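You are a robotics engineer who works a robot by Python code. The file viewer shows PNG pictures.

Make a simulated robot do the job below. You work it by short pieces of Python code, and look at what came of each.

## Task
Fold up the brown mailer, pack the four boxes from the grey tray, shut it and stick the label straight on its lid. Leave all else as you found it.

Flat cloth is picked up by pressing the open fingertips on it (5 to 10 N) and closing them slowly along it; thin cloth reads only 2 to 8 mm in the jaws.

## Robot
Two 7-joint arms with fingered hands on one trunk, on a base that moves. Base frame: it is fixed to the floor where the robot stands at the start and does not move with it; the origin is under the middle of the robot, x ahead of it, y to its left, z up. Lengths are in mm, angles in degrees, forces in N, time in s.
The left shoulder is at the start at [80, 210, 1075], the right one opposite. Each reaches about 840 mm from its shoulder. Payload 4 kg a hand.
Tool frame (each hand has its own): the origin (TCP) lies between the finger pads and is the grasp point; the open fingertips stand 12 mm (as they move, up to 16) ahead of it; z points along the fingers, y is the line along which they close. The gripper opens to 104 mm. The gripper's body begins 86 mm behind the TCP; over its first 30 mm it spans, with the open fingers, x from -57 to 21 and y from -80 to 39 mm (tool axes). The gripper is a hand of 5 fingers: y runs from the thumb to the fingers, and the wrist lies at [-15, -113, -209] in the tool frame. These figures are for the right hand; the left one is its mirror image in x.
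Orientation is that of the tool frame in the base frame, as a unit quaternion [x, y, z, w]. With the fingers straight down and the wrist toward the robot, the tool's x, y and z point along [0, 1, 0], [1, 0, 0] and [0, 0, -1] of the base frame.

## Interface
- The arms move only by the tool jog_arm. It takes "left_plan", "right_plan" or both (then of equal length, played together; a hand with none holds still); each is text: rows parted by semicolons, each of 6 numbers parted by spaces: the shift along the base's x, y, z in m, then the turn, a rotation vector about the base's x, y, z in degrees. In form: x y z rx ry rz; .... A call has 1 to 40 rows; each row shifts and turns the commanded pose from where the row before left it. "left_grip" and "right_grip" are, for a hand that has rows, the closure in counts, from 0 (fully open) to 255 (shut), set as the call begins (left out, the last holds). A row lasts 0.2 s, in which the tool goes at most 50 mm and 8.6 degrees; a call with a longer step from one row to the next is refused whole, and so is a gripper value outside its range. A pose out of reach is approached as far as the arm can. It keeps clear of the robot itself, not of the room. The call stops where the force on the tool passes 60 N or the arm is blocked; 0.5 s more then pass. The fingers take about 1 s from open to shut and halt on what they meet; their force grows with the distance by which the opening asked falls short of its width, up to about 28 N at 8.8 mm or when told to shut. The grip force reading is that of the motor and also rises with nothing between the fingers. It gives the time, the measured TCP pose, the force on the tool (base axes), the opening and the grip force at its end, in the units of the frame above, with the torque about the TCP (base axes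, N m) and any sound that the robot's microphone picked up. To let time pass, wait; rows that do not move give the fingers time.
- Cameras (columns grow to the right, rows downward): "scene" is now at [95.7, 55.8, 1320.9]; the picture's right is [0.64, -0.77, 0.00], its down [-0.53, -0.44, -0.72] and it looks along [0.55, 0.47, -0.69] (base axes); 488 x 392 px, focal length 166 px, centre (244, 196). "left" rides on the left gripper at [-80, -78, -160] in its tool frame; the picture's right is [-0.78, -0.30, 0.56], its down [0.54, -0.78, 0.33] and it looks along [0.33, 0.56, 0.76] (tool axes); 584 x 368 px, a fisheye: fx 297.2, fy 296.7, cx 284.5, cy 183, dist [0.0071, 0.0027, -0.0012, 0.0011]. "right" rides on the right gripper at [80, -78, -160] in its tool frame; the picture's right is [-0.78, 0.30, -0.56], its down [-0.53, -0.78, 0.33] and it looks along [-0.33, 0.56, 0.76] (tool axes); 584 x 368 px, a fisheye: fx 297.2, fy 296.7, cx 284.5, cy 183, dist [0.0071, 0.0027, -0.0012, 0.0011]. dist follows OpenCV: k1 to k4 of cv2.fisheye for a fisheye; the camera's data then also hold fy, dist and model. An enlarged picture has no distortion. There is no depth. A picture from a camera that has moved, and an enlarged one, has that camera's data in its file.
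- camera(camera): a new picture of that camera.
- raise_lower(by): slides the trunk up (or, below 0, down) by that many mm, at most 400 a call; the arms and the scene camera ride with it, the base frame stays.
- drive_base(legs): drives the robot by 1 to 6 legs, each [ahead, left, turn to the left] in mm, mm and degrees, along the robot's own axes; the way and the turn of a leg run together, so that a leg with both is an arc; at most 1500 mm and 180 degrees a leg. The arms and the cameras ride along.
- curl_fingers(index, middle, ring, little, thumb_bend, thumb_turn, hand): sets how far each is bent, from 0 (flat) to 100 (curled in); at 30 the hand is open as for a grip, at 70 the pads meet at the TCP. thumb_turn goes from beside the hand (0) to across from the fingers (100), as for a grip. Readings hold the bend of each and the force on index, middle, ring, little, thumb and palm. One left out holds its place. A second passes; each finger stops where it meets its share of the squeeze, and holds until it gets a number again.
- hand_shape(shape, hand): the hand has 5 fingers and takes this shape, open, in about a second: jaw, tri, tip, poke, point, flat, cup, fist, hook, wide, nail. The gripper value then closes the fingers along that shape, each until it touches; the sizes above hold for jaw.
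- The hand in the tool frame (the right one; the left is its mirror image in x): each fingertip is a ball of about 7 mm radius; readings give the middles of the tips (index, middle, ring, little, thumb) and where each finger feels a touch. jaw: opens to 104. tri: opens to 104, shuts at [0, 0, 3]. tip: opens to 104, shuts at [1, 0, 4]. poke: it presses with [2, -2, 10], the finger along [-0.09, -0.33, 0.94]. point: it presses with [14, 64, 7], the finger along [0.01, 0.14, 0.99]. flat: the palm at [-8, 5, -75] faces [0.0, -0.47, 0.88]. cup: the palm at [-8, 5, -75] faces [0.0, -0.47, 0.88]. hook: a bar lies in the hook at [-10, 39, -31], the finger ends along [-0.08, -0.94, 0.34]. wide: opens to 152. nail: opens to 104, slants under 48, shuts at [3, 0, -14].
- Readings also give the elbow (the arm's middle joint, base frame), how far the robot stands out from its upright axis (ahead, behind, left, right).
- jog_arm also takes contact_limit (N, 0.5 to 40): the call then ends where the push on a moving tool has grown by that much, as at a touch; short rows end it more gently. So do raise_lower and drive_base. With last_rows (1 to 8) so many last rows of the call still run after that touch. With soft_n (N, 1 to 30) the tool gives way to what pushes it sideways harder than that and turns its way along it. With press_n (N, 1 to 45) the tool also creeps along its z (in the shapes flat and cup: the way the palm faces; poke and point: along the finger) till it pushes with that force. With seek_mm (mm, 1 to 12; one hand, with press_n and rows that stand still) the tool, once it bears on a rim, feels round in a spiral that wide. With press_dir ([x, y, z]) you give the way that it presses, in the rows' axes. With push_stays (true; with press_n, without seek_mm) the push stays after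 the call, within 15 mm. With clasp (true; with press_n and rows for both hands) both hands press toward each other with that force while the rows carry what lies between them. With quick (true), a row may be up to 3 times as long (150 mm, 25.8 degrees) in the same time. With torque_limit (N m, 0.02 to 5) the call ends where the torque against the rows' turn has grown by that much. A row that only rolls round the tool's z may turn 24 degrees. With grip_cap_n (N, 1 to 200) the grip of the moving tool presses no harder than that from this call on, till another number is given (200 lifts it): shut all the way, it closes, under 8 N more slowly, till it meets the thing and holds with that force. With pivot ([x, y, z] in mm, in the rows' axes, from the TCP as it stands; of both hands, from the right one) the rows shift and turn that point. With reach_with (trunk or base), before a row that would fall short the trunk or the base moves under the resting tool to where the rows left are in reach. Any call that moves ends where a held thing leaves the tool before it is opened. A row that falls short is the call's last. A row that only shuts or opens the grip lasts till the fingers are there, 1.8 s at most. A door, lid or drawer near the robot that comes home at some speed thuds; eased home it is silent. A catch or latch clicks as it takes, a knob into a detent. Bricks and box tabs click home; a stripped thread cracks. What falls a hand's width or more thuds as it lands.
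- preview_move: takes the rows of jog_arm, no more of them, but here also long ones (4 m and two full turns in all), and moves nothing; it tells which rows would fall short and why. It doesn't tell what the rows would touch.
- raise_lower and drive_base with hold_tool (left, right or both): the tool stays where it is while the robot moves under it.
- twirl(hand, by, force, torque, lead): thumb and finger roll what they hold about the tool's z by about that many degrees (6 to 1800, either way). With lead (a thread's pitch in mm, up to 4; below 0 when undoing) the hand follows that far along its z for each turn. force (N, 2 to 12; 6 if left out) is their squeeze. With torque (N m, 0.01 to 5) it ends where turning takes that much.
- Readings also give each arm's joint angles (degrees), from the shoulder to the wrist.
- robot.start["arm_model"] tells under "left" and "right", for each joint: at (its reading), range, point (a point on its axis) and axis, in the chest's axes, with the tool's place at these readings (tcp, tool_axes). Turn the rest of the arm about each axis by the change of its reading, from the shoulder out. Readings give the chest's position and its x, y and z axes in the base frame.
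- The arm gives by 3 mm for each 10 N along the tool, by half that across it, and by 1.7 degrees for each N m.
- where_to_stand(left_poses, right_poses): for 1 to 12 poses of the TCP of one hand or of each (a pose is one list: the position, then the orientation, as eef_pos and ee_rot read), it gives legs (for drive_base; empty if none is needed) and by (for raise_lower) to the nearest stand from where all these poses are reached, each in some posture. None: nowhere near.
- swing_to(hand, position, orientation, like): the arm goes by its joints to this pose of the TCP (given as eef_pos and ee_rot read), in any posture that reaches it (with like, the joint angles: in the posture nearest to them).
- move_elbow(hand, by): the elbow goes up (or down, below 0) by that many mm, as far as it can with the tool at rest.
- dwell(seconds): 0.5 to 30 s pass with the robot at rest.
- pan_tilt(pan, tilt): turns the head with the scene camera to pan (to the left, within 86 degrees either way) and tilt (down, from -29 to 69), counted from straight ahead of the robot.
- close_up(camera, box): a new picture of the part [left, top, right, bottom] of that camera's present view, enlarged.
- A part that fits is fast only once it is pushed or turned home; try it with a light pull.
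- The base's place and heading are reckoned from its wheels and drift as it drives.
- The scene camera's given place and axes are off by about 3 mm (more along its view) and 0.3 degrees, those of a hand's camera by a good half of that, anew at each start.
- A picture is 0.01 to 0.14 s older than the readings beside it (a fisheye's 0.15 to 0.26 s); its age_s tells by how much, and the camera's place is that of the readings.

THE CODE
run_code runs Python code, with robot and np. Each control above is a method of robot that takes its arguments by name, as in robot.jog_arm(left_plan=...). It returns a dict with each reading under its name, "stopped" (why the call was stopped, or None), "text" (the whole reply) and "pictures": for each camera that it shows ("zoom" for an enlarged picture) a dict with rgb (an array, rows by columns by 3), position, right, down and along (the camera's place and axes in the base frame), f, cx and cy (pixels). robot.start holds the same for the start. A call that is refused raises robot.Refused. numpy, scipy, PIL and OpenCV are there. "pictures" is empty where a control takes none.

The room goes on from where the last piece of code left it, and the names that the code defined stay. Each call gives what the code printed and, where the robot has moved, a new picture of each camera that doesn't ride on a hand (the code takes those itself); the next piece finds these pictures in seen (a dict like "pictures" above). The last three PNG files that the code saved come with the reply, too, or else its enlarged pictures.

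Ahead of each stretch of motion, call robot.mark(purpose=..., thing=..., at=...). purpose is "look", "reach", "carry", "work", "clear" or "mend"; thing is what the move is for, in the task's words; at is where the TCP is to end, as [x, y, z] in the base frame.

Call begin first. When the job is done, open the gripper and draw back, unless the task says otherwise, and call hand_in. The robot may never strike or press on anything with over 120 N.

Request:
begin()

```text
The code runs in /workdir/runs/start0.
time_s: 0.0
left_eef_pos: [382.3, 459.3, 971.6]
left_ee_rot: [0.707, 0.707, -0.002, 0.001]
left_contact_force: [0.7, -0.3, -0.3]
left_torque: [0.01, 0.02, 0.02]
left_grip_width: 103.7
left_grip_force: 0.0
left_shape: jaw
left_bend: [30.0, 30.0, 30.0, 30.0, 30.0, 97.0]
left_finger forces: [0.0, 0.0, 0.1, 0.0, 0.0, 0.0]
left_fingertips: [[-6.1, 58.5, 3.2], [10.6, 59.9, 3.4], [28.4, 60.4, -0.6], [43.0, 57.3, -19.0], [0.1, -59.0, 1.4]]
left_joint angles: [75.0, 60.5, -25.1, 103.5, 60.8, -115.3, -7.4]
left_elbow: [138.6, 455.0, 910.5]
right_eef_pos: [421.4, 76.1, 1000.0]
right_ee_rot: [0.707, 0.707, -0.002, -0.001]
right_contact_force: [-0.2, -0.3, 0.0]
right_torque: [0.03, -0.01, 0.0]
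right_grip_width: 103.7
right_grip_force: 0.1
right_shape: jaw
right_bend: [30.0, 30.0, 30.0, 30.0, 30.0, 97.0]
right_finger forces: [0.1, 0.1, 0.0, 0.1, 0.0, 0.1]
right_fingertips: [[5.6, 58.4, 2.1], [-10.7, 59.3, 4.2], [-28.1, 59.2, -0.5], [-43.4, 56.8, -18.6], [-0.7, -58.7, 2.1]]
right_joint angles: [-67.3, 66.5, 22.2, 95.1, -56.7, -115.3, 7.6]
right_elbow: [177.5, 38.4, 939.0]
trunk travel left (down, up): [-450.0, 390.0]
robot x, y, heading: [1.2, -2.6, 0.1]
stands out: [497.0, 270.0, 528.0, 293.0]
chest position: [1.8, 2.4, 1075.6]
chest axes: [[1.0, 0.0, -0.0018], [0.0, 1.0, -0.0021], [0.0018, 0.0021, 1.0]]
head pan, tilt: [40.0, 43.5]
at 0 s; pictures: scene
```

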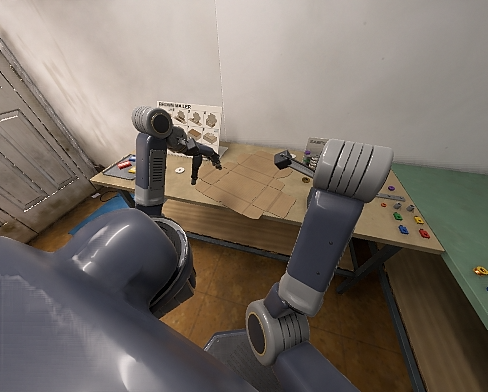

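```python
from PIL import Image
import cv2, json
print(robot.start.keys())
print(robot.start['arm_model'])
def save(p,name,scale=1):
    im=Image.fromarray(p['rgb'])
    if scale!=1: im=im.resize((int(im.width*scale),int(im.height*scale)),Image.LANCZOS)
    im.save(name)
r=robot.close_up(camera='scene',box=[150,90,240,162]); save(r['pictures']['zoom'],'a.png'); print(r['text'])
print({k:v for k,v in r['pictures']['zoom'].items() if k!='rgb'}, r['pictures']['zoom']['rgb'].shape)
r=robot.camera(camera='left'); save(r['pictures']['left'],'b.png',1.5); print(r['text'])
r=robot.camera(camera='right'); save(r['pictures']['right'],'c.png',1.5); print(r['text'])
```

```text
dict_keys(['stopped', 'text', 'time_s', 'left_eef_pos', 'left_ee_rot', 'left_contact_force', 'left_torque', 'left_grip_width', 'left_grip_force', 'left_shape', 'left_bend', 'left_finger forces', 'left_fingertips', 'left_joint angles', 'left_elbow', 'right_eef_pos', 'right_ee_rot', 'right_contact_force', 'right_torque', 'right_grip_width', 'right_grip_force', 'right_shape', 'right_bend', 'right_finger forces', 'right_fingertips', 'right_joint angles', 'right_elbow', 'trunk travel left (down, up)', 'robot x, y, heading', 'stands out', 'chest position', 'chest axes', 'head pan, tilt', 'pictures', 'arm_model'])
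{'left': {'at': [75.04, 60.55, -25.09, 103.51, 60.81, -115.34, -7.4], 'range': [[-107.0, 107.0], [-66.0, 124.0], [-147.0, 147.0], [2.0, 147.0], [-164.0, 164.0], [-115.0, 115.0], [-172.0, 172.0]], 'point': [[77.9, 207.6, 70.7], [78.0, 207.8, 0.7], [98.3, 283.6, -43.4], [135.3, 454.1, -162.0], [172.2, 447.1, -71.4], [265.2, 470.2, 108.7], [307.5, 470.4, 52.9]], 'axis': [[-0.0018, -0.0021, 1.0], [0.9661, -0.2582, 0.0012], [-0.2257, -0.8422, 0.4896], [0.8218, -0.4345, -0.3686], [-0.4559, -0.1135, -0.8827], [0.1025, -0.9919, 0.0746], [-0.6039, -0.0025, 0.7971]], 'slides': [False, False, False, False, False, False, False], 'tcp': [379.2, 455.9, -100.3], 'tool_axes': [[0.0001, 1.0, 0.0032], [1.0, -0.0001, 0.0026], [0.0026, 0.0032, -1.0]]}, 'right': {'at': [-67.29, 66.51, 22.17, 95.06, -56.68, -115.32, 7.64], 'range': [[-107.0, 107.0], [-66.0, 124.0], [-147.0, 147.0], [2.0, 147.0], [-164.0, 164.0], [-115.0, 115.0], [-172.0, 172.0]], 'point': [[77.9, -212.4, 69.8], [78.0, -212.2, -0.2], [109.9, -136.0, -35.9], [174.7, 37.9, -136.1], [210.5, 32.0, -45.0], [303.5, 56.0, 135.0], [345.8, 56.2, 79.2]], 'axis': [[0.0018, 0.0021, -1.0], [0.9225, -0.3861, 0.0009], [0.3548, 0.8468, -0.3962], [0.7968, -0.4956, -0.3457], [0.4559, 0.1175, 0.8823], [0.1063, -0.9913, 0.0772], [0.6039, 0.0027, -0.7971]], 'slides': [False, False, False, False, False, False, False], 'tcp': [417.5, 71.7, -73.9], 'tool_axes': [[-0.0003, 1.0, 0.0032], [1.0, 0.0002, 0.0026], [0.0026, 0.0032, -1.0]]}}
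5.42 times; it has an f, cx and cy of its own
{'position': array([  95.7,   55.8, 1320.9]), 'right': array([ 6.432e-01, -7.657e-01,  4.000e-04]), 'down': array([-0.5281, -0.444 , -0.7238]), 'along': array([ 0.5545,  0.4653, -0.69  ]), 'f': 901.1, 'cx': 509.7, 'cy': 575.6, 'age_s': 0.103} (392, 488, 3)
taken
taken
at 0 s; pictures: a.png, b.png, c.png
```

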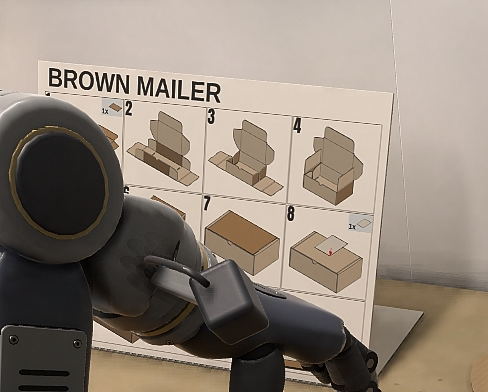

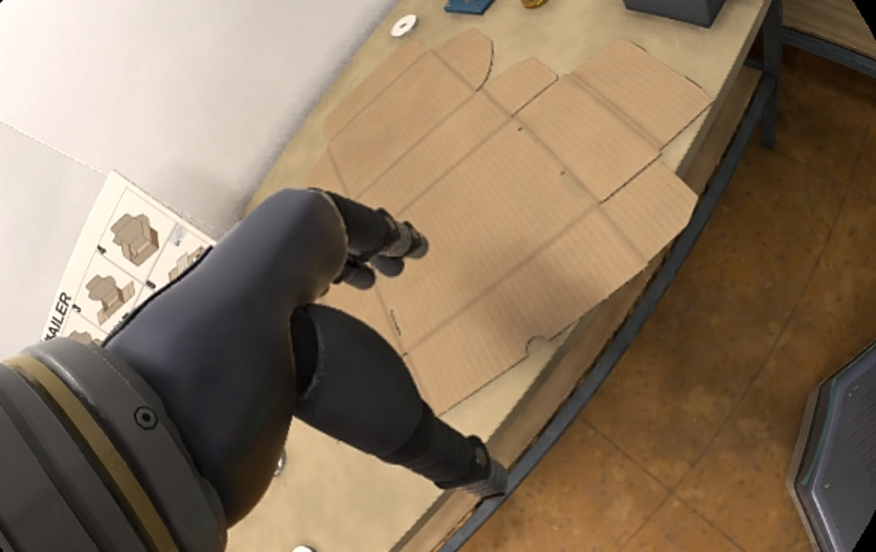

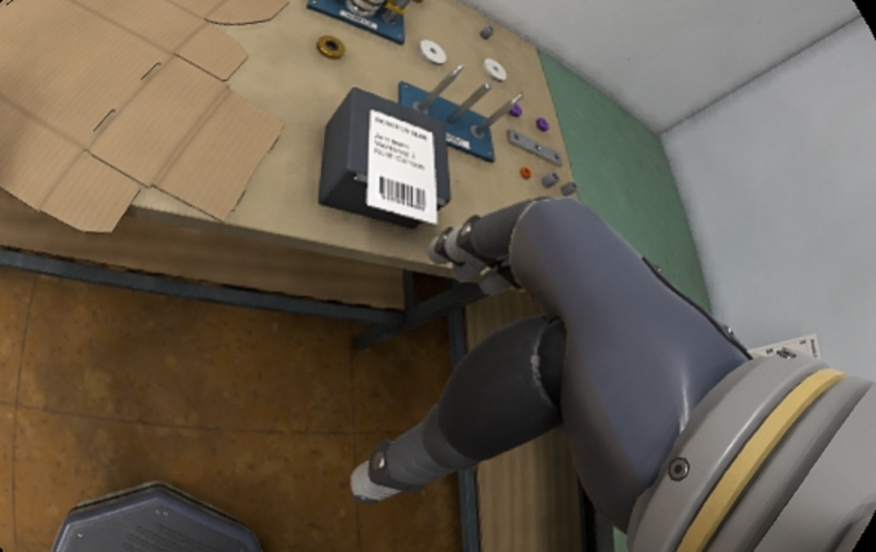

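```python
def zoom(cam,box,name,scale=2):
    r=robot.close_up(camera=cam,box=box); p=r['pictures']['zoom']; save(p,name,scale); return p
z1=zoom('scene',[185,135,315,239],'a.png')
z2=zoom('scene',[80,90,230,210],'b.png')
z3=zoom('scene',[290,130,450,258],'c.png')
```

```text
at 0 s; pictures: a.png, b.png, c.png
```

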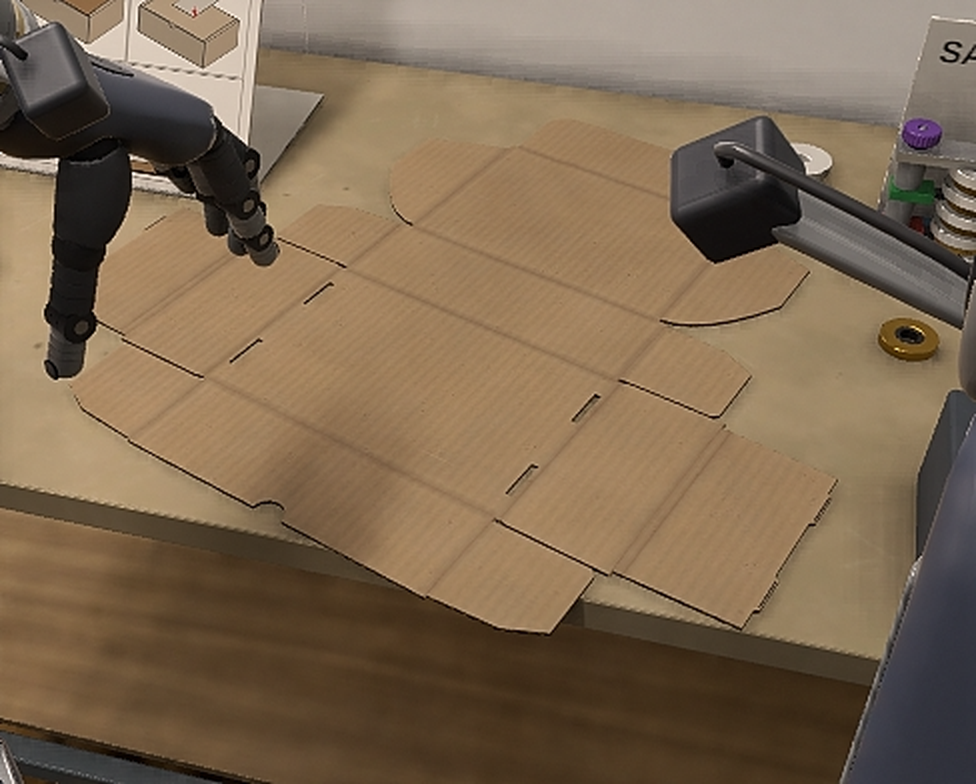

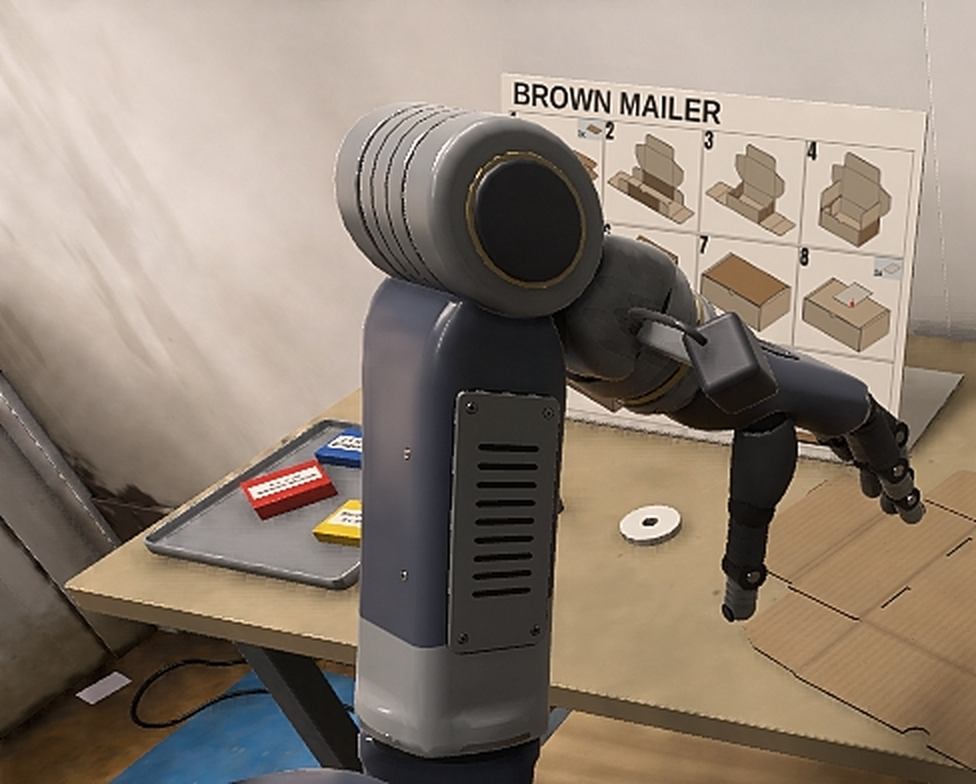

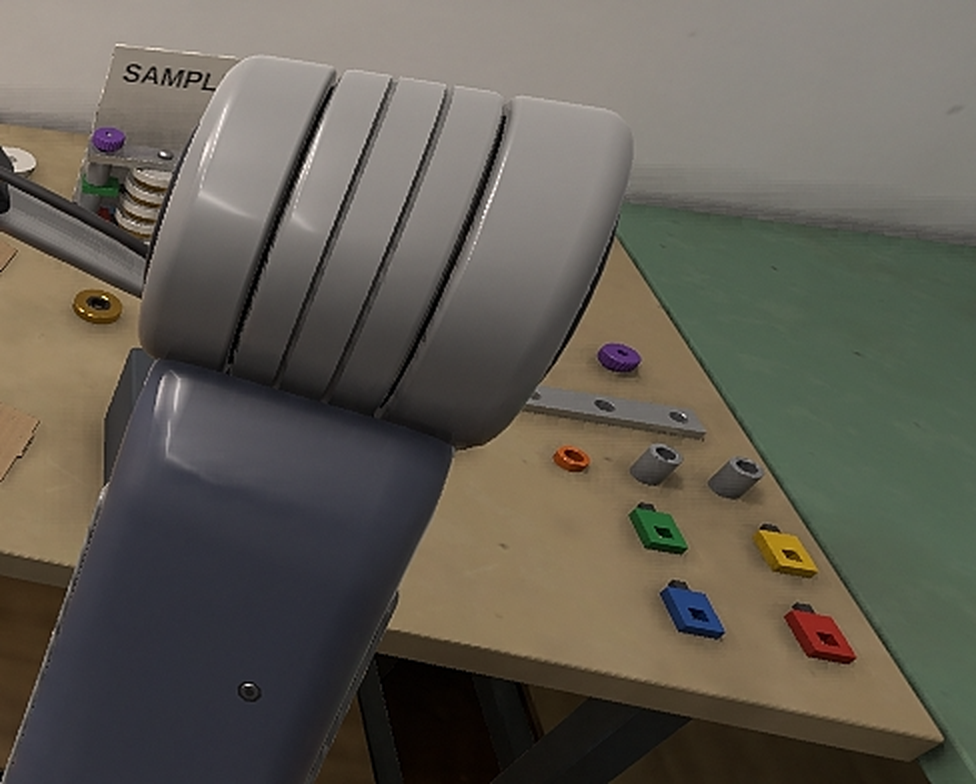

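```python
from scipy.spatial.transform import Rotation as Rot
np.set_printoptions(precision=1,suppress=True,linewidth=160)
def cam(name):
    r=robot.camera(camera=name); return r['pictures'][name]
def axes(p): return np.array([p['right'],p['down'],p['along']],float)
def proj(p,X):
    X=np.asarray(X,float); sh=X.shape[:-1]; X=X.reshape(-1,3)
    c=(X-np.array(p['position']))@axes(p).T
    if p.get('dist') is not None and len(p.get('dist'))>0:
        r=np.hypot(c[:,0],c[:,1]); th=np.arctan2(r,c[:,2]); k=p['dist']
        td=th*(1+k[0]*th**2+k[1]*th**4+k[2]*th**6+k[3]*th**8)
        s=td/np.maximum(r,1e-9)
        u=p['f']*c[:,0]*s+p['cx']; v=p.get('fy',p['f'])*c[:,1]*s+p['cy']
    else:
        z=np.where(c[:,2]>1,c[:,2],np.nan)
        u=p['f']*c[:,0]/z+p['cx']; v=p['f']*c[:,1]/z+p['cy']
    return np.stack([u,v],-1).reshape(sh+(2,))
def ray(p,uv):
    u,v=uv
    x=(u-p['cx'])/p['f']; y=(v-p['cy'])/p.get('fy',p['f'])
    if p.get('dist') is not None and len(p.get('dist'))>0:
        td=np.hypot(x,y); th=td; k=p['dist']
        for _ in range(20): th=td/(1+k[0]*th**2+k[1]*th**4+k[2]*th**6+k[3]*th**8)
        d=np.array([x/td*np.sin(th),y/td*np.sin(th),np.cos(th)])
    else: d=np.array([x,y,1.0])
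    d=axes(p).T@d; return d/np.linalg.norm(d)
def onz(p,uv,z):
    d=ray(p,uv); o=np.array(p['position']); return o+d*(z-o[2])/d[2]
def tri(obs):
    A=np.zeros((3,3)); b=np.zeros(3)
    for p,uv in obs:
        d=ray(p,uv); M=np.eye(3)-np.outer(d,d); A+=M; b+=M@np.array(p['position'])
    X=np.linalg.solve(A,b)
    res=[np.linalg.norm(np.cross(ray(p,uv),X-np.array(p['position']))) for p,uv in obs]
    return X,np.array(res)
def ortho(p,z,x0,x1,y0,y1,s=2.0,grid=50):
    # up = +x, left = +y
    H=int((x1-x0)*s); W=int((y1-y0)*s)
    xs=x1-(np.arange(H)+0.5)/s; ys=y1-(np.arange(W)+0.5)/s
    X=np.stack(list(np.meshgrid(xs,ys,indexing='ij'))+[np.full((H,W),z)],-1)
    uv=np.nan_to_num(proj(p,X),nan=-10).astype(np.float32)
    im=cv2.remap(p['rgb'],uv[...,0]-0.5*PXO,uv[...,1]-0.5*PXO,cv2.INTER_CUBIC)
    im=np.ascontiguousarray(im)
    if grid:
        for x in np.arange(np.ceil(x0/grid)*grid,x1,grid):
            r=int((x1-x)*s); cv2.line(im,(0,r),(8,r),(255,255,0),1); cv2.putText(im,str(int(x)),(10,r+4),0,0.4,(255,255,0),1)
            for y in np.arange(np.ceil(y0/grid)*grid,y1,grid):
                cv2.drawMarker(im,(int((y1-y)*s),r),(0,255,255),cv2.MARKER_CROSS,5,1)
        for y in np.arange(np.ceil(y0/grid)*grid,y1,grid):
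            c=int((y1-y)*s); cv2.putText(im,str(int(y)),(c-12,12),0,0.4,(255,255,0),1)
    return im
PXO=1
L0=cam('left'); R0=cam('right'); S0=cam('scene')
for p in (L0,R0,S0): print({k:v for k,v in p.items() if k!='rgb'})
# corner of right inner flap: zoom z1 (837,480)/2 ; left (623,38)/1.5 ; right (283,122)/1.5
print(tri([(z1,(837/2,480/2)),(L0,(623/1.5,38/1.5)),(R0,(283/1.5,122/1.5))]))
print(tri([(z1,(744/2,627/2)),(L0,(712/1.5,100/1.5)),(R0,(223/1.5,220/1.5))]))
print(tri([(z1,(497/2,520/2)),(L0,(601/1.5,203/1.5))]))
```

```text
{'position': array([ 307. ,  381.4, 1131.5]), 'right': array([-0.3, -0.8, -0.6]), 'down': array([-0.8,  0.5, -0.3]), 'along': array([ 0.6,  0.3, -0.8]), 'f': 297.2, 'cx': 284.5, 'cy': 183.0, 'fy': 296.7, 'dist': array([ 0.,  0., -0.,  0.]), 'model': 'fisheye', 'age_s': 0.232}
{'position': array([ 342.5,  155.9, 1159.1]), 'right': array([ 0.3, -0.8,  0.6]), 'down': array([-0.8, -0.5, -0.3]), 'along': array([ 0.6, -0.3, -0.8]), 'f': 297.2, 'cx': 284.5, 'cy': 183.0, 'fy': 296.7, 'dist': array([ 0.,  0., -0.,  0.]), 'model': 'fisheye', 'age_s': 0.153}
{'position': array([  95.7,   55.8, 1320.9]), 'right': array([ 0.6, -0.8,  0. ]), 'down': array([-0.5, -0.4, -0.7]), 'along': array([ 0.6,  0.5, -0.7]), 'f': 166.2, 'cx': 244.0, 'cy': 196.0, 'age_s': 0.103}
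(array([663.5, 216.7, 793.3]), array([3.9, 0.5, 3.5]))
(array([534.5, 203.7, 785.8]), array([4.5, 3.3, 2.7]))
(array([504.7, 353.8, 795.4]), array([4.4, 4.4]))
at 0 s; pictures: none, as the robot has not moved
```

```python
np.set_printoptions(precision=3,suppress=True,linewidth=160)
Image.fromarray(ortho(z1,792,350,1000,100,800,1.4)).save('a.png')
Image.fromarray(ortho(L0,792,350,1000,100,800,1.4)).save('b.png')
Image.fromarray(ortho(S0,792,0,1200,-400,1400,0.6,100)).save('c.png')
```

```text
at 0 s; pictures: a.png, b.png, c.png
```

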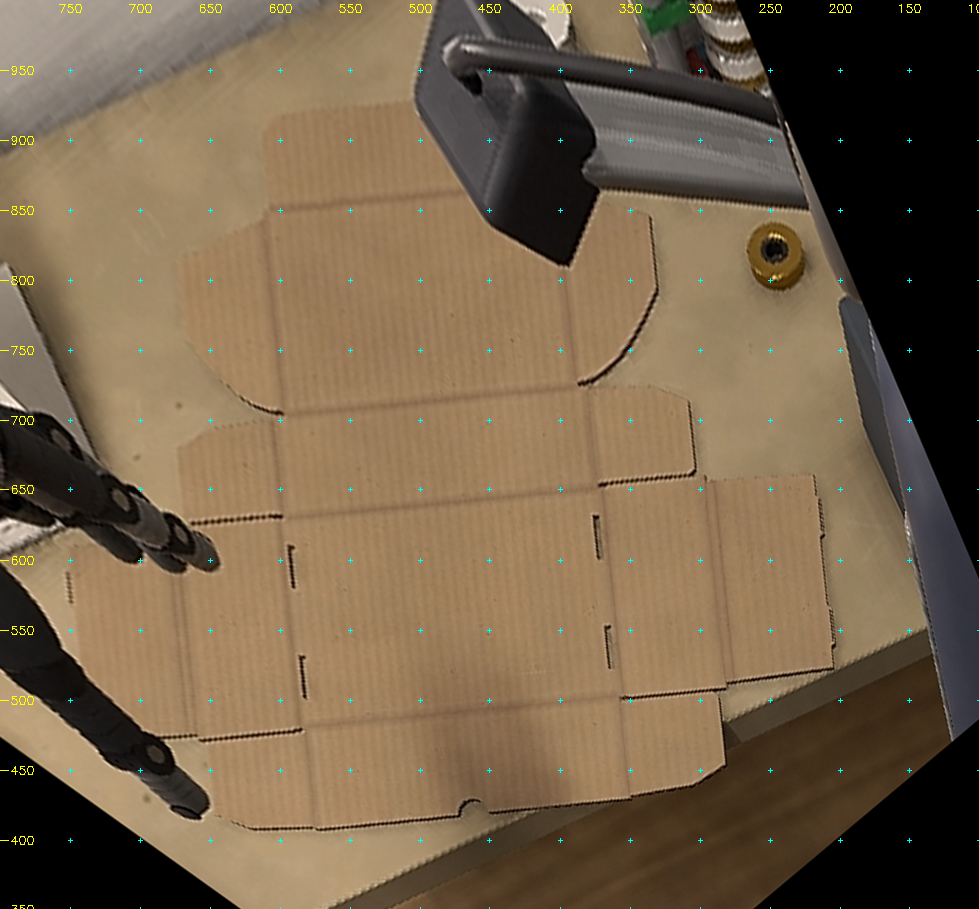

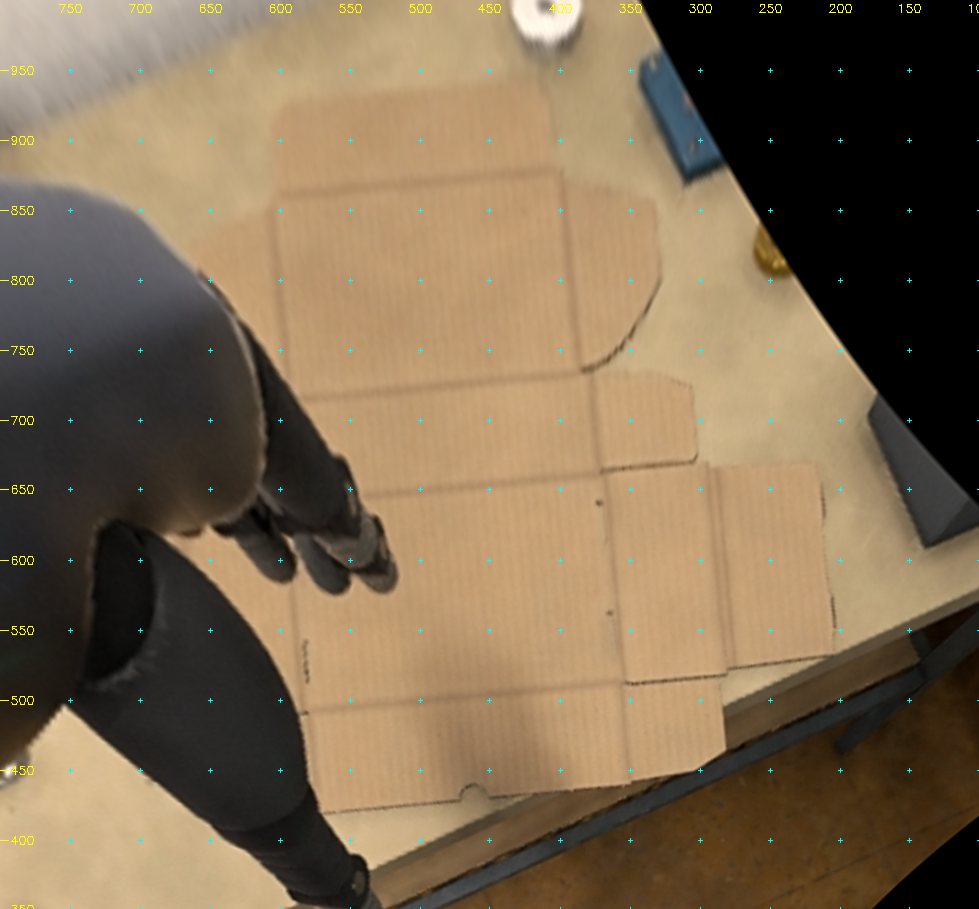

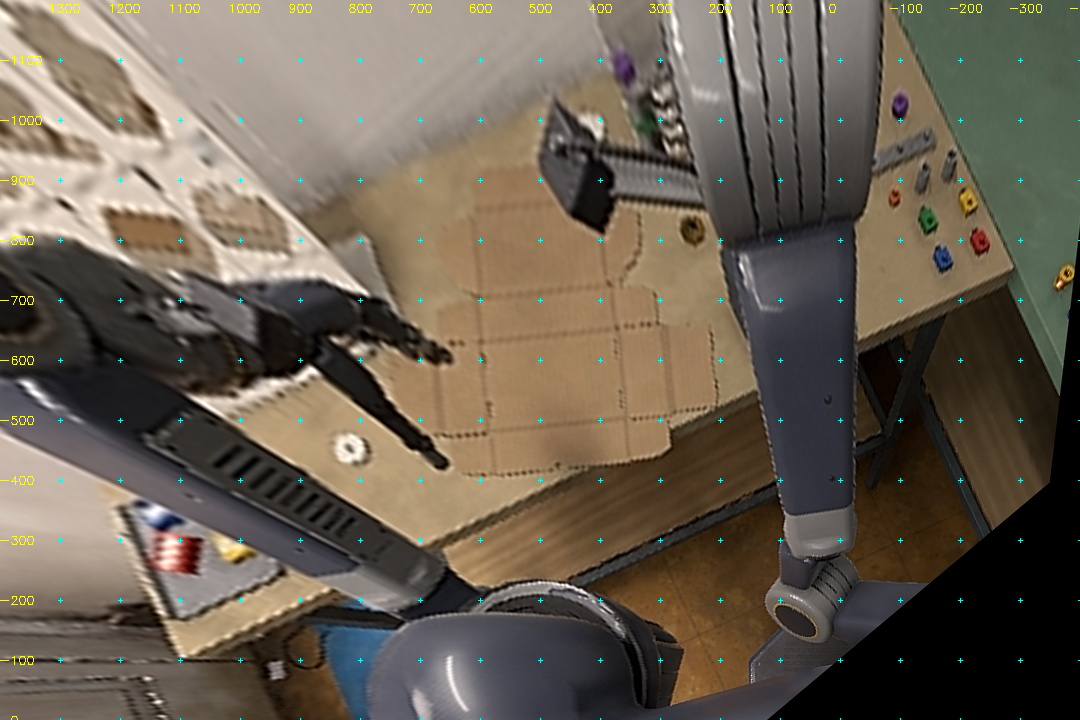

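```python
print([m for m in dir(robot) if not m.startswith('_')])
zr=zoom('right',[190,40,340,165],'a.png',1.5)
zs=zoom('scene',[130,170,390,378],'b.png',2)
zl=zoom('left',[260,10,480,170],'c.png',1.7)
print(zr['rgb'].shape,zl['rgb'].shape)
```

```text
['Refused', 'start']
(584, 584, 3) (584, 584, 3)
at 0 s; pictures: a.png, b.png, c.png
```

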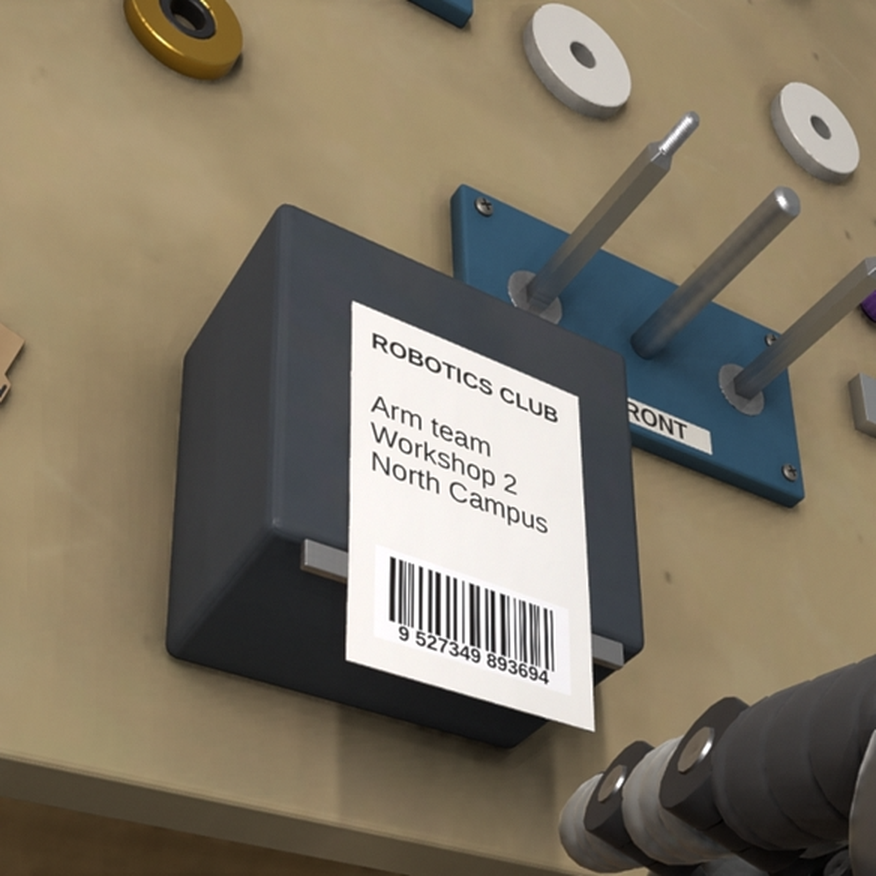

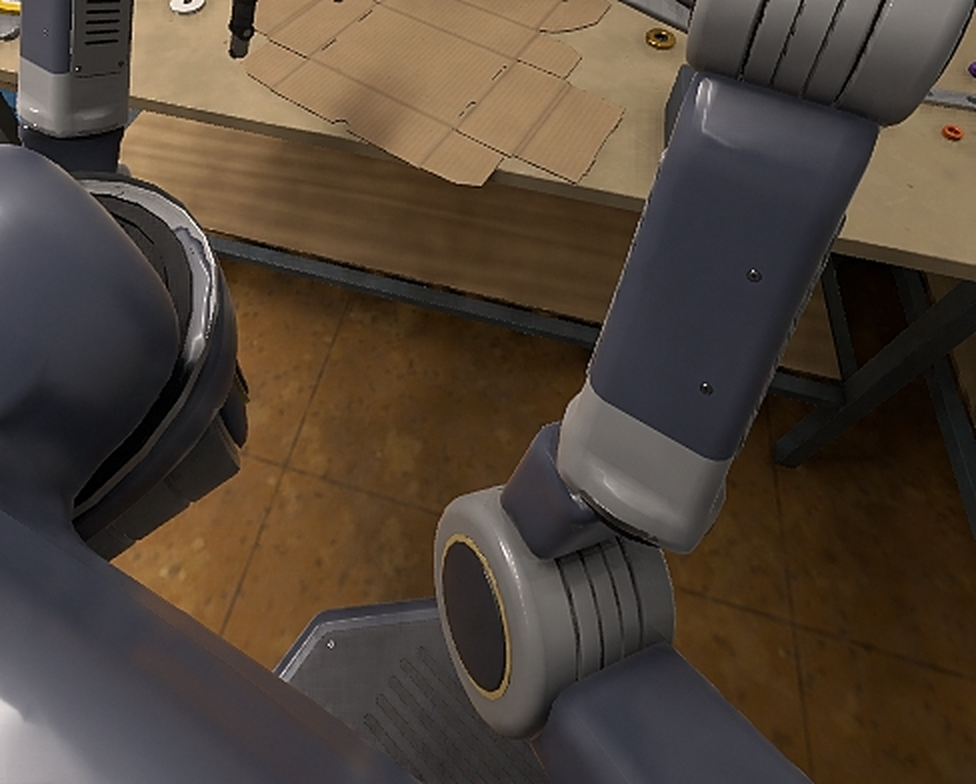

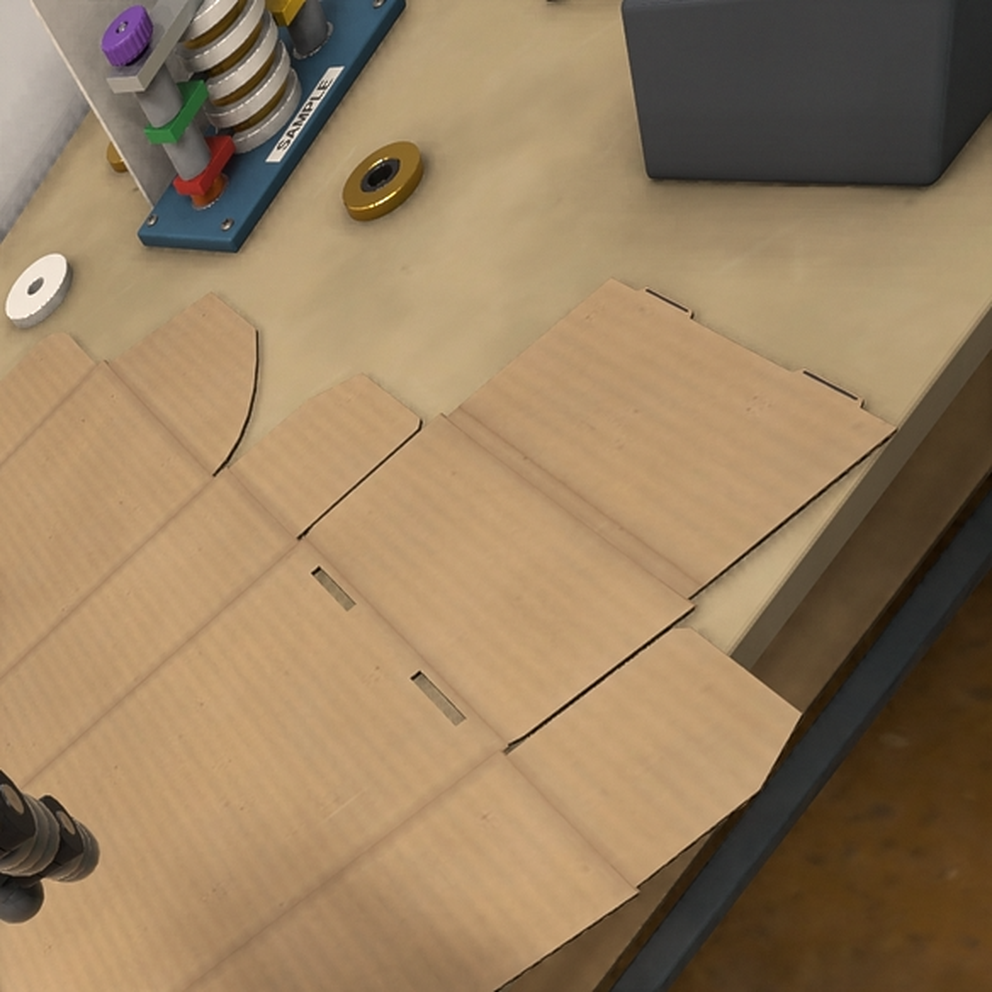

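```python
def zoom_at(camname,X,size_mm,name=None,scale=1.5,base=None):
    p=base if base is not None else cam(camname)
    uv=proj(p,np.array(X,float)); d=np.linalg.norm(np.array(X)-p['position'])
    if camname=='scene':
        dz=(np.array(X)-p['position'])@p['along']; h=size_mm/2*p['f']/dz
        box=[uv[0]-h,uv[1]-h*392/488,uv[0]+h,uv[1]+h*392/488]
    else:
        h=size_mm/2*p['f']/d; box=[uv[0]-h,uv[1]-h,uv[0]+h,uv[1]+h]
    H,W=p['rgb'].shape[:2]
    box=[int(max(0,round(box[0]))),int(max(0,round(box[1]))),int(min(W,round(box[2]))),int(min(H,round(box[3])))]
    z=robot.close_up(camera=camname,box=box)['pictures']['zoom']
    if name: save(z,name,scale)
    return z
zA=zoom_at('left',[570,300,792],260,base=L0)
zB=zoom_at('right',[570,300,792],260,base=R0)
zC=zoom_at('scene',[570,300,792],300,base=S0)
for z,n in ((zA,'a'),(zB,'b'),(zC,'c')):
    Image.fromarray(ortho(z,792,420,760,180,420,3)).save(n+'.png')
```

```text
at 0 s; pictures: a.png, b.png, c.png
```

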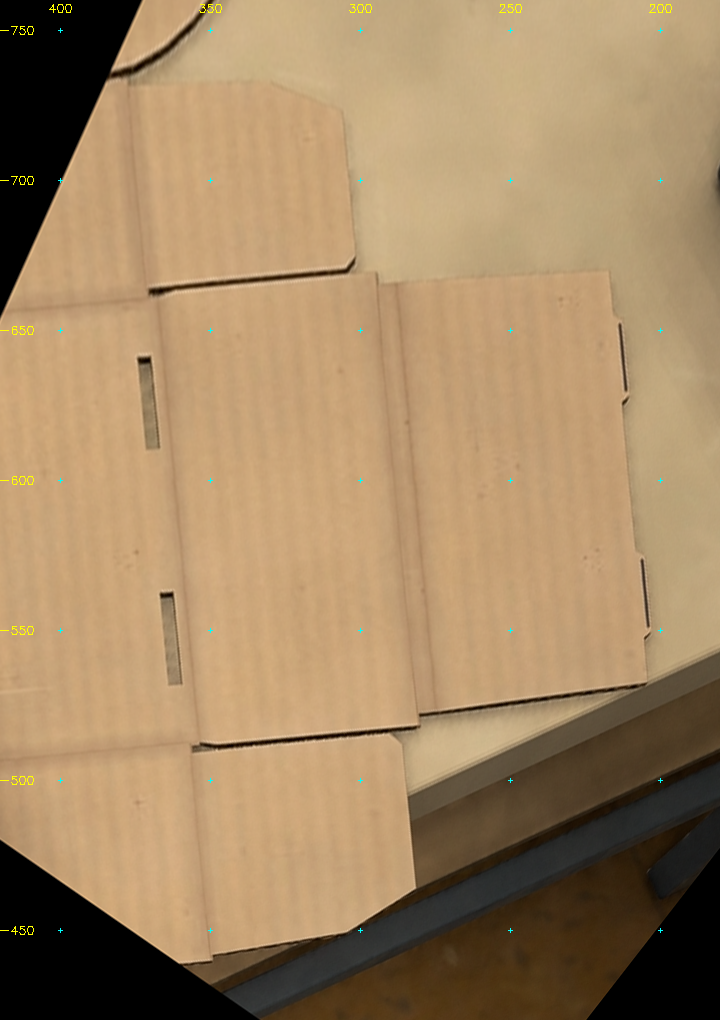

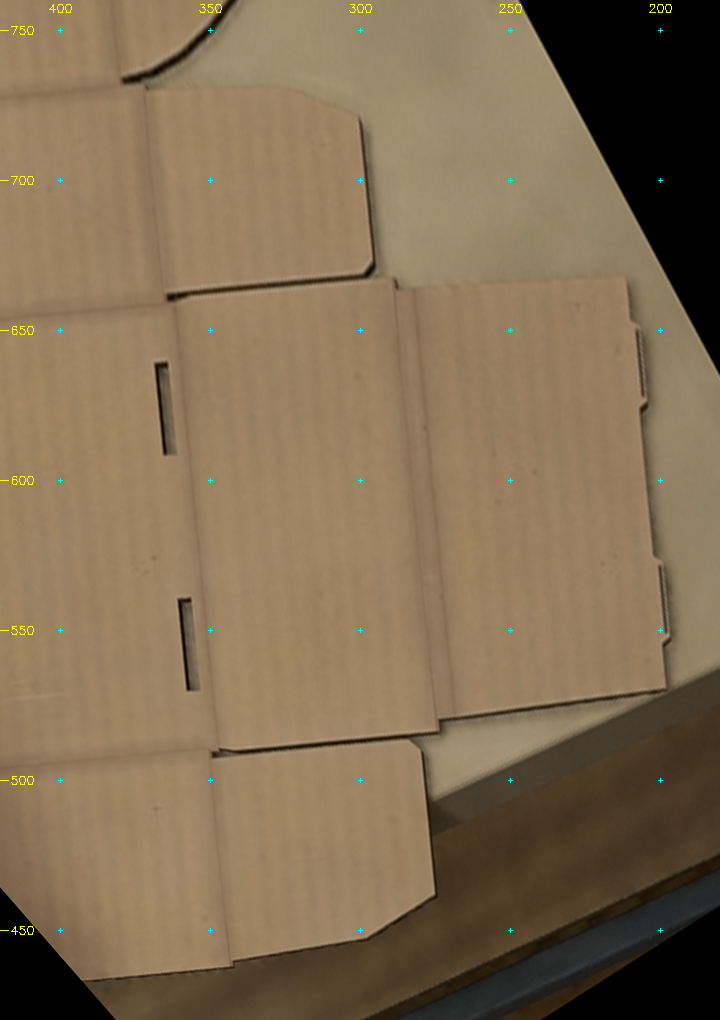

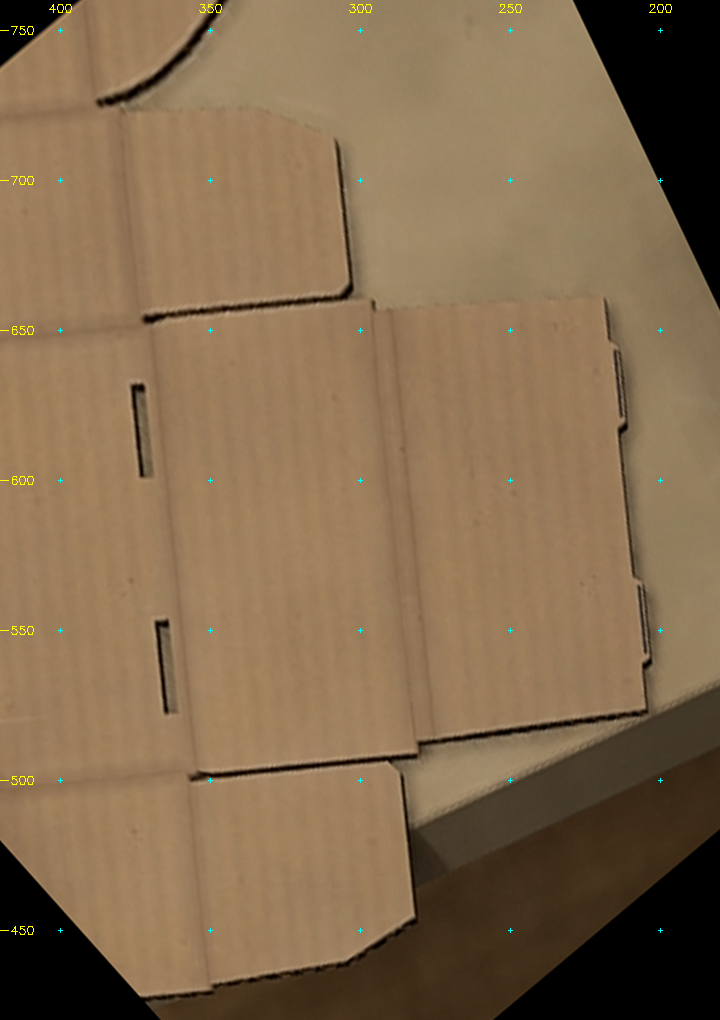

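```python
zh=zoom('scene',[160,118,235,192],'a.png',2)
zt=zoom('left',[200,120,300,220],'b.png',1.5)
zt2=zoom('left',[270,270,360,360],'c.png',1.5)
AM=robot.start['arm_model']
def fk(side,q,full=False):
    m=AM[side]; R=np.eye(3); t=np.zeros(3); pts=[];axs=[]
    for i in range(7):
        a=np.array(m['axis'][i]); a=a/np.linalg.norm(a); p=np.array(m['point'][i])
        pts.append(R@p+t); axs.append(R@a)
        Ri=Rot.from_rotvec(a*np.radians(q[i]-m['at'][i])).as_matrix()
        t=R@(p-Ri@p)+t; R=R@Ri
    P=R@np.array(m['tcp'])+t; Rt=R@np.array(m['tool_axes']).T
    return (P,Rt,np.array(pts),np.array(axs)) if full else (P,Rt)
for s in ('left','right'):
    P,Rt,pts,axs=fk(s,np.zeros(7),True); print(s,P,'\n',Rt,'\n',pts,'\n',axs)
# shelf bar
def plane(p,uv1,uv2):
    n=np.cross(ray(p,uv1),ray(p,uv2)); n/=np.linalg.norm(n); return n,n@p['position']
n1,d1=plane(zs,(230/2,243/2),(590/2,332/2)); n2,d2=plane(L0,(460/1.5,540/1.5),(740/1.5,150/1.5))
n3,d3=plane(R0,(10/1.5,260/1.5),(380/1.5,315/1.5))
for y in (300,600):
    A=np.array([n1,n2,n3]); b=np.array([d1,d2,d3])-A[:,1]*y
    x=np.linalg.lstsq(A[:,[0,2]],b,rcond=None)[0]; print(y,x,x[0]*0.906+y*0.423-554)
```

```text
left [  44.279  194.543 -834.828] 
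 [[-0.     0.8   -0.6  ]
 [ 1.     0.001  0.002]
 [ 0.002 -0.6   -0.8  ]] 
 [[  77.9    207.6     70.7  ]
 [  78.07   207.786    0.7  ]
 [  78.188  207.987  -89.314]
 [  58.594  208.388 -299.364]
 [  78.806  208.62  -395.335]
 [  79.183  208.997 -599.341]
 [  79.327  209.171 -669.361]] 
 [[-0.002 -0.002  1.   ]
 [-0.    -1.    -0.002]
 [-0.002 -0.002  1.   ]
 [ 0.    -1.    -0.002]
 [-0.002 -0.002  1.   ]
 [-0.    -1.    -0.002]
 [-0.002 -0.002  1.   ]]
right [  44.287 -195.457 -835.594] 
 [[ 0.     0.8   -0.6  ]
 [ 1.     0.001  0.002]
 [ 0.002 -0.6   -0.8  ]] 
 [[  77.9   -212.4     69.8  ]
 [  78.065 -212.209   -0.2  ]
 [  78.175 -211.999  -90.191]
 [  58.579 -211.654 -300.182]
 [  78.747 -211.415 -396.145]
 [  79.135 -210.971 -600.166]
 [  79.292 -210.812 -670.187]] 
 [[ 0.002  0.002 -1.   ]
 [-0.    -1.    -0.002]
 [ 0.002  0.002 -1.   ]
 [-0.    -1.    -0.002]
 [ 0.002  0.002 -1.   ]
 [-0.    -1.    -0.002]
 [ 0.002  0.002 -1.   ]]
300 [576.258 323.395] 94.98951248962499
600 [435.689 324.19 ] 94.5339276539014
at 0 s; pictures: a.png, b.png, c.png
```

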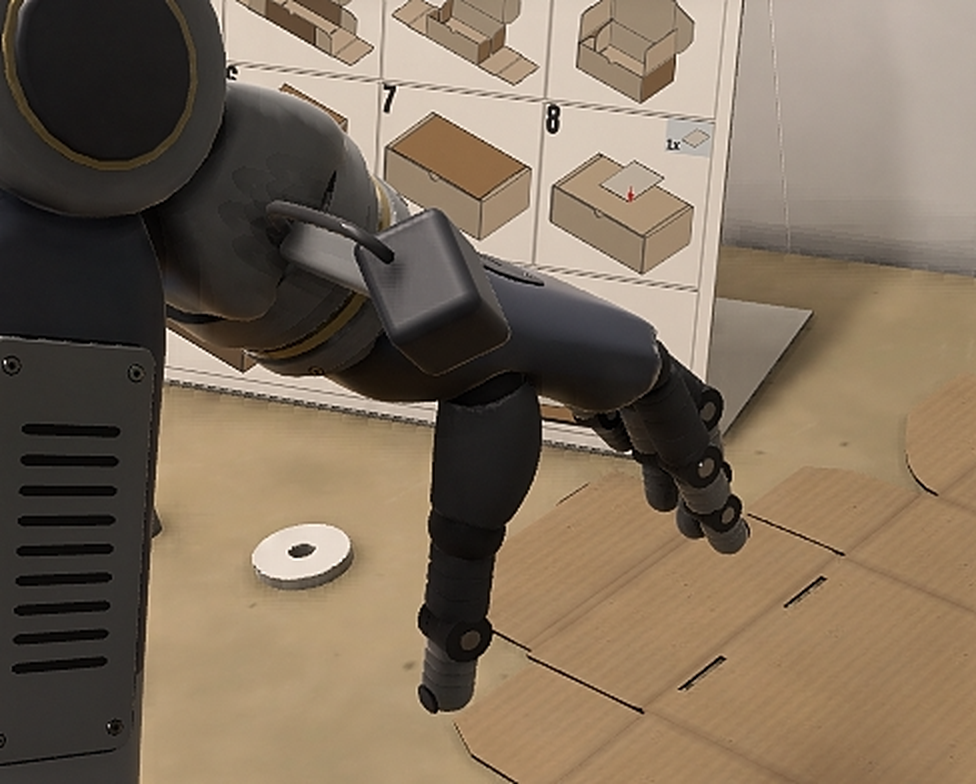

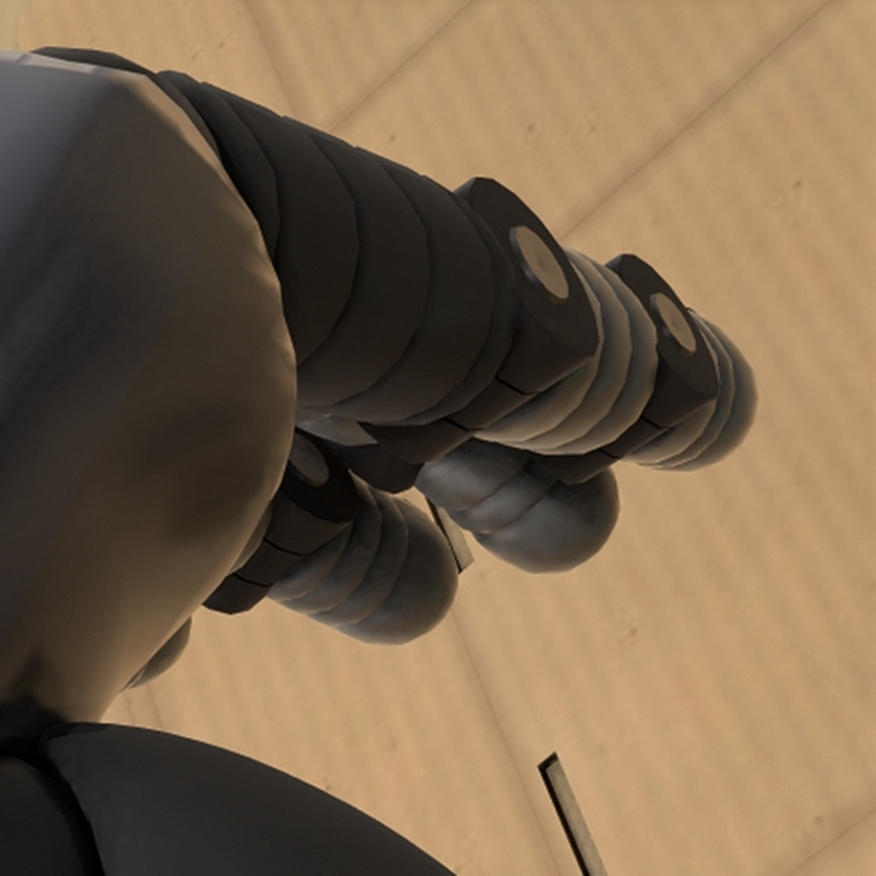

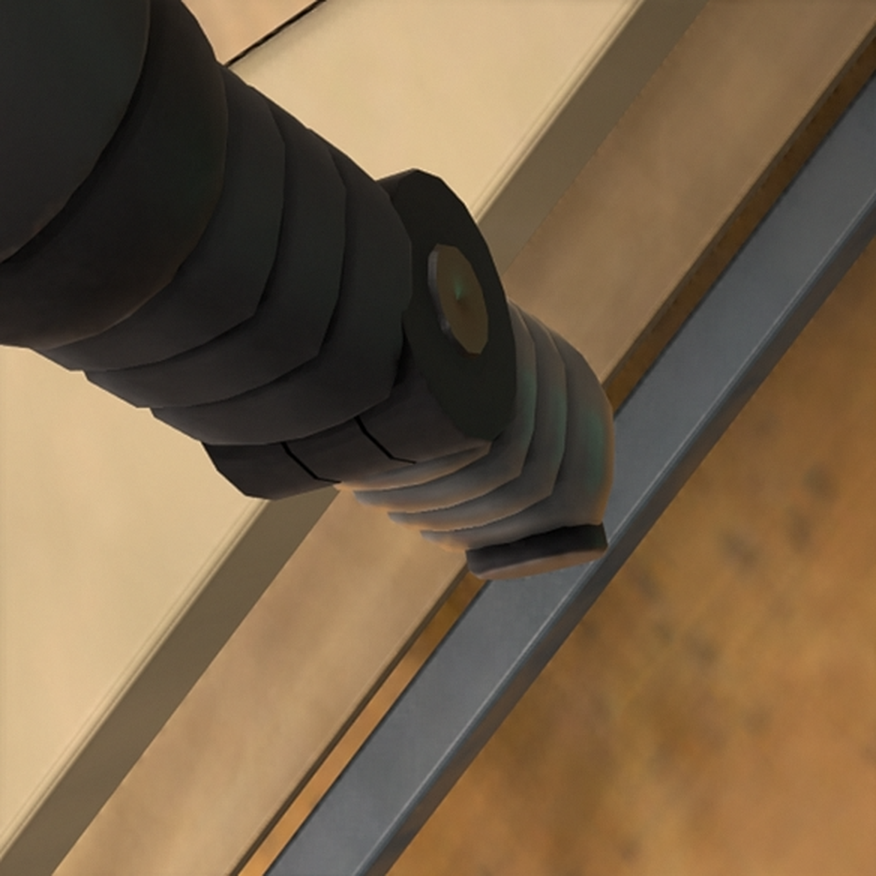

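```python
st=robot.start
def Rof(r,s): return Rot.from_quat(r[s+'_ee_rot']).as_matrix()
def Pof(r,s): return np.array(r[s+'_eef_pos'],float)
def totool(r,s,X): return Rof(r,s).T@(np.array(X)-Pof(r,s))
for nm,o in (('PIP',[(zh,(707/2,467/2)),(zt,(540/1.5,265/1.5))]),('DIP',[(zh,(727/2,515/2)),(zt,(672/1.5,322/1.5))]),('thIP',[(zh,(469/2,639/2)),(zt2,(458/1.5,298/1.5))]),('thtip',[(zh,(448/2,691/2)),(zt2,(555/1.5,465/1.5))]),('itip',[(zh,(729/2,535/2)),(zt,(690/1.5,400/1.5))])):
    X,res=tri(o); print(nm,totool(st,'left',X),res)
tips=np.array(st['left_fingertips'])@Rof(st,'left').T+Pof(st,'left')
print(proj(zh,tips)*2, proj(zt,tips)*1.5, proj(zt2,tips)*1.5)
# side view of the hand: rectify scene zoom on the plane tool x = -5
def planeview(p,O,ex,ey,rx,ry,s=3):
    xs=rx[0]+(np.arange(int((rx[1]-rx[0])*s))+.5)/s; ys=ry[0]+(np.arange(int((ry[1]-ry[0])*s))+.5)/s
    X=O+xs[None,:,None]*ex+ys[:,None,None]*ey
    uv=np.nan_to_num(proj(p,X),nan=-10).astype(np.float32)
    im=np.ascontiguousarray(cv2.remap(p['rgb'],uv[...,0]-.5,uv[...,1]-.5,cv2.INTER_CUBIC))
    for x in np.arange(np.ceil(rx[0]/20)*20,rx[1],20):
        cv2.putText(im,str(int(x)),(int((x-rx[0])*s)-10,12),0,0.35,(255,255,0),1)
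        for y in np.arange(np.ceil(ry[0]/20)*20,ry[1],20):
            cv2.drawMarker(im,(int((x-rx[0])*s),int((y-ry[0])*s)),(0,255,255),cv2.MARKER_CROSS,5,1)
    for y in np.arange(np.ceil(ry[0]/20)*20,ry[1],20): cv2.putText(im,str(int(y)),(2,int((y-ry[0])*s)+4),0,0.35,(255,255,0),1)
    return im
Rl=Rof(st,'left'); zh2=zoom('scene',[130,100,240,190],'c.png',2)
im=planeview(zh2,Pof(st,'left')+Rl[:,0]*-3,Rl[:,1],Rl[:,2],(-180,100),(-260,30),3.3)
Image.fromarray((255*(im/255.)**0.6).astype(np.uint8)).save('a.png')
```

```text
PIP [-22.391  33.501 -44.981] [3.233 3.233]
DIP [-19.411  42.779 -21.306] [3.871 3.871]
thIP [ -5.95  -52.268 -14.887] [4.474 4.474]
thtip [  0.325 -60.99    4.014] [3.947 3.947]
itip [-11.43   49.11   -5.941] [3.329 3.329]
[[746.276 532.257]
 [716.224 514.05 ]
 [681.699 486.348]
 [640.992 431.208]
 [465.072 681.941]] [[ 690.336  427.27 ]
 [ 547.573  517.704]
 [ 376.428  602.742]
 [ 125.191  652.15 ]
 [1129.343 1863.132]] [[ 123.135 -788.713]
 [  -4.488 -707.868]
 [-157.486 -631.848]
 [-382.082 -587.679]
 [ 515.591  494.891]]
at 0 s; pictures: c.png, a.png
```

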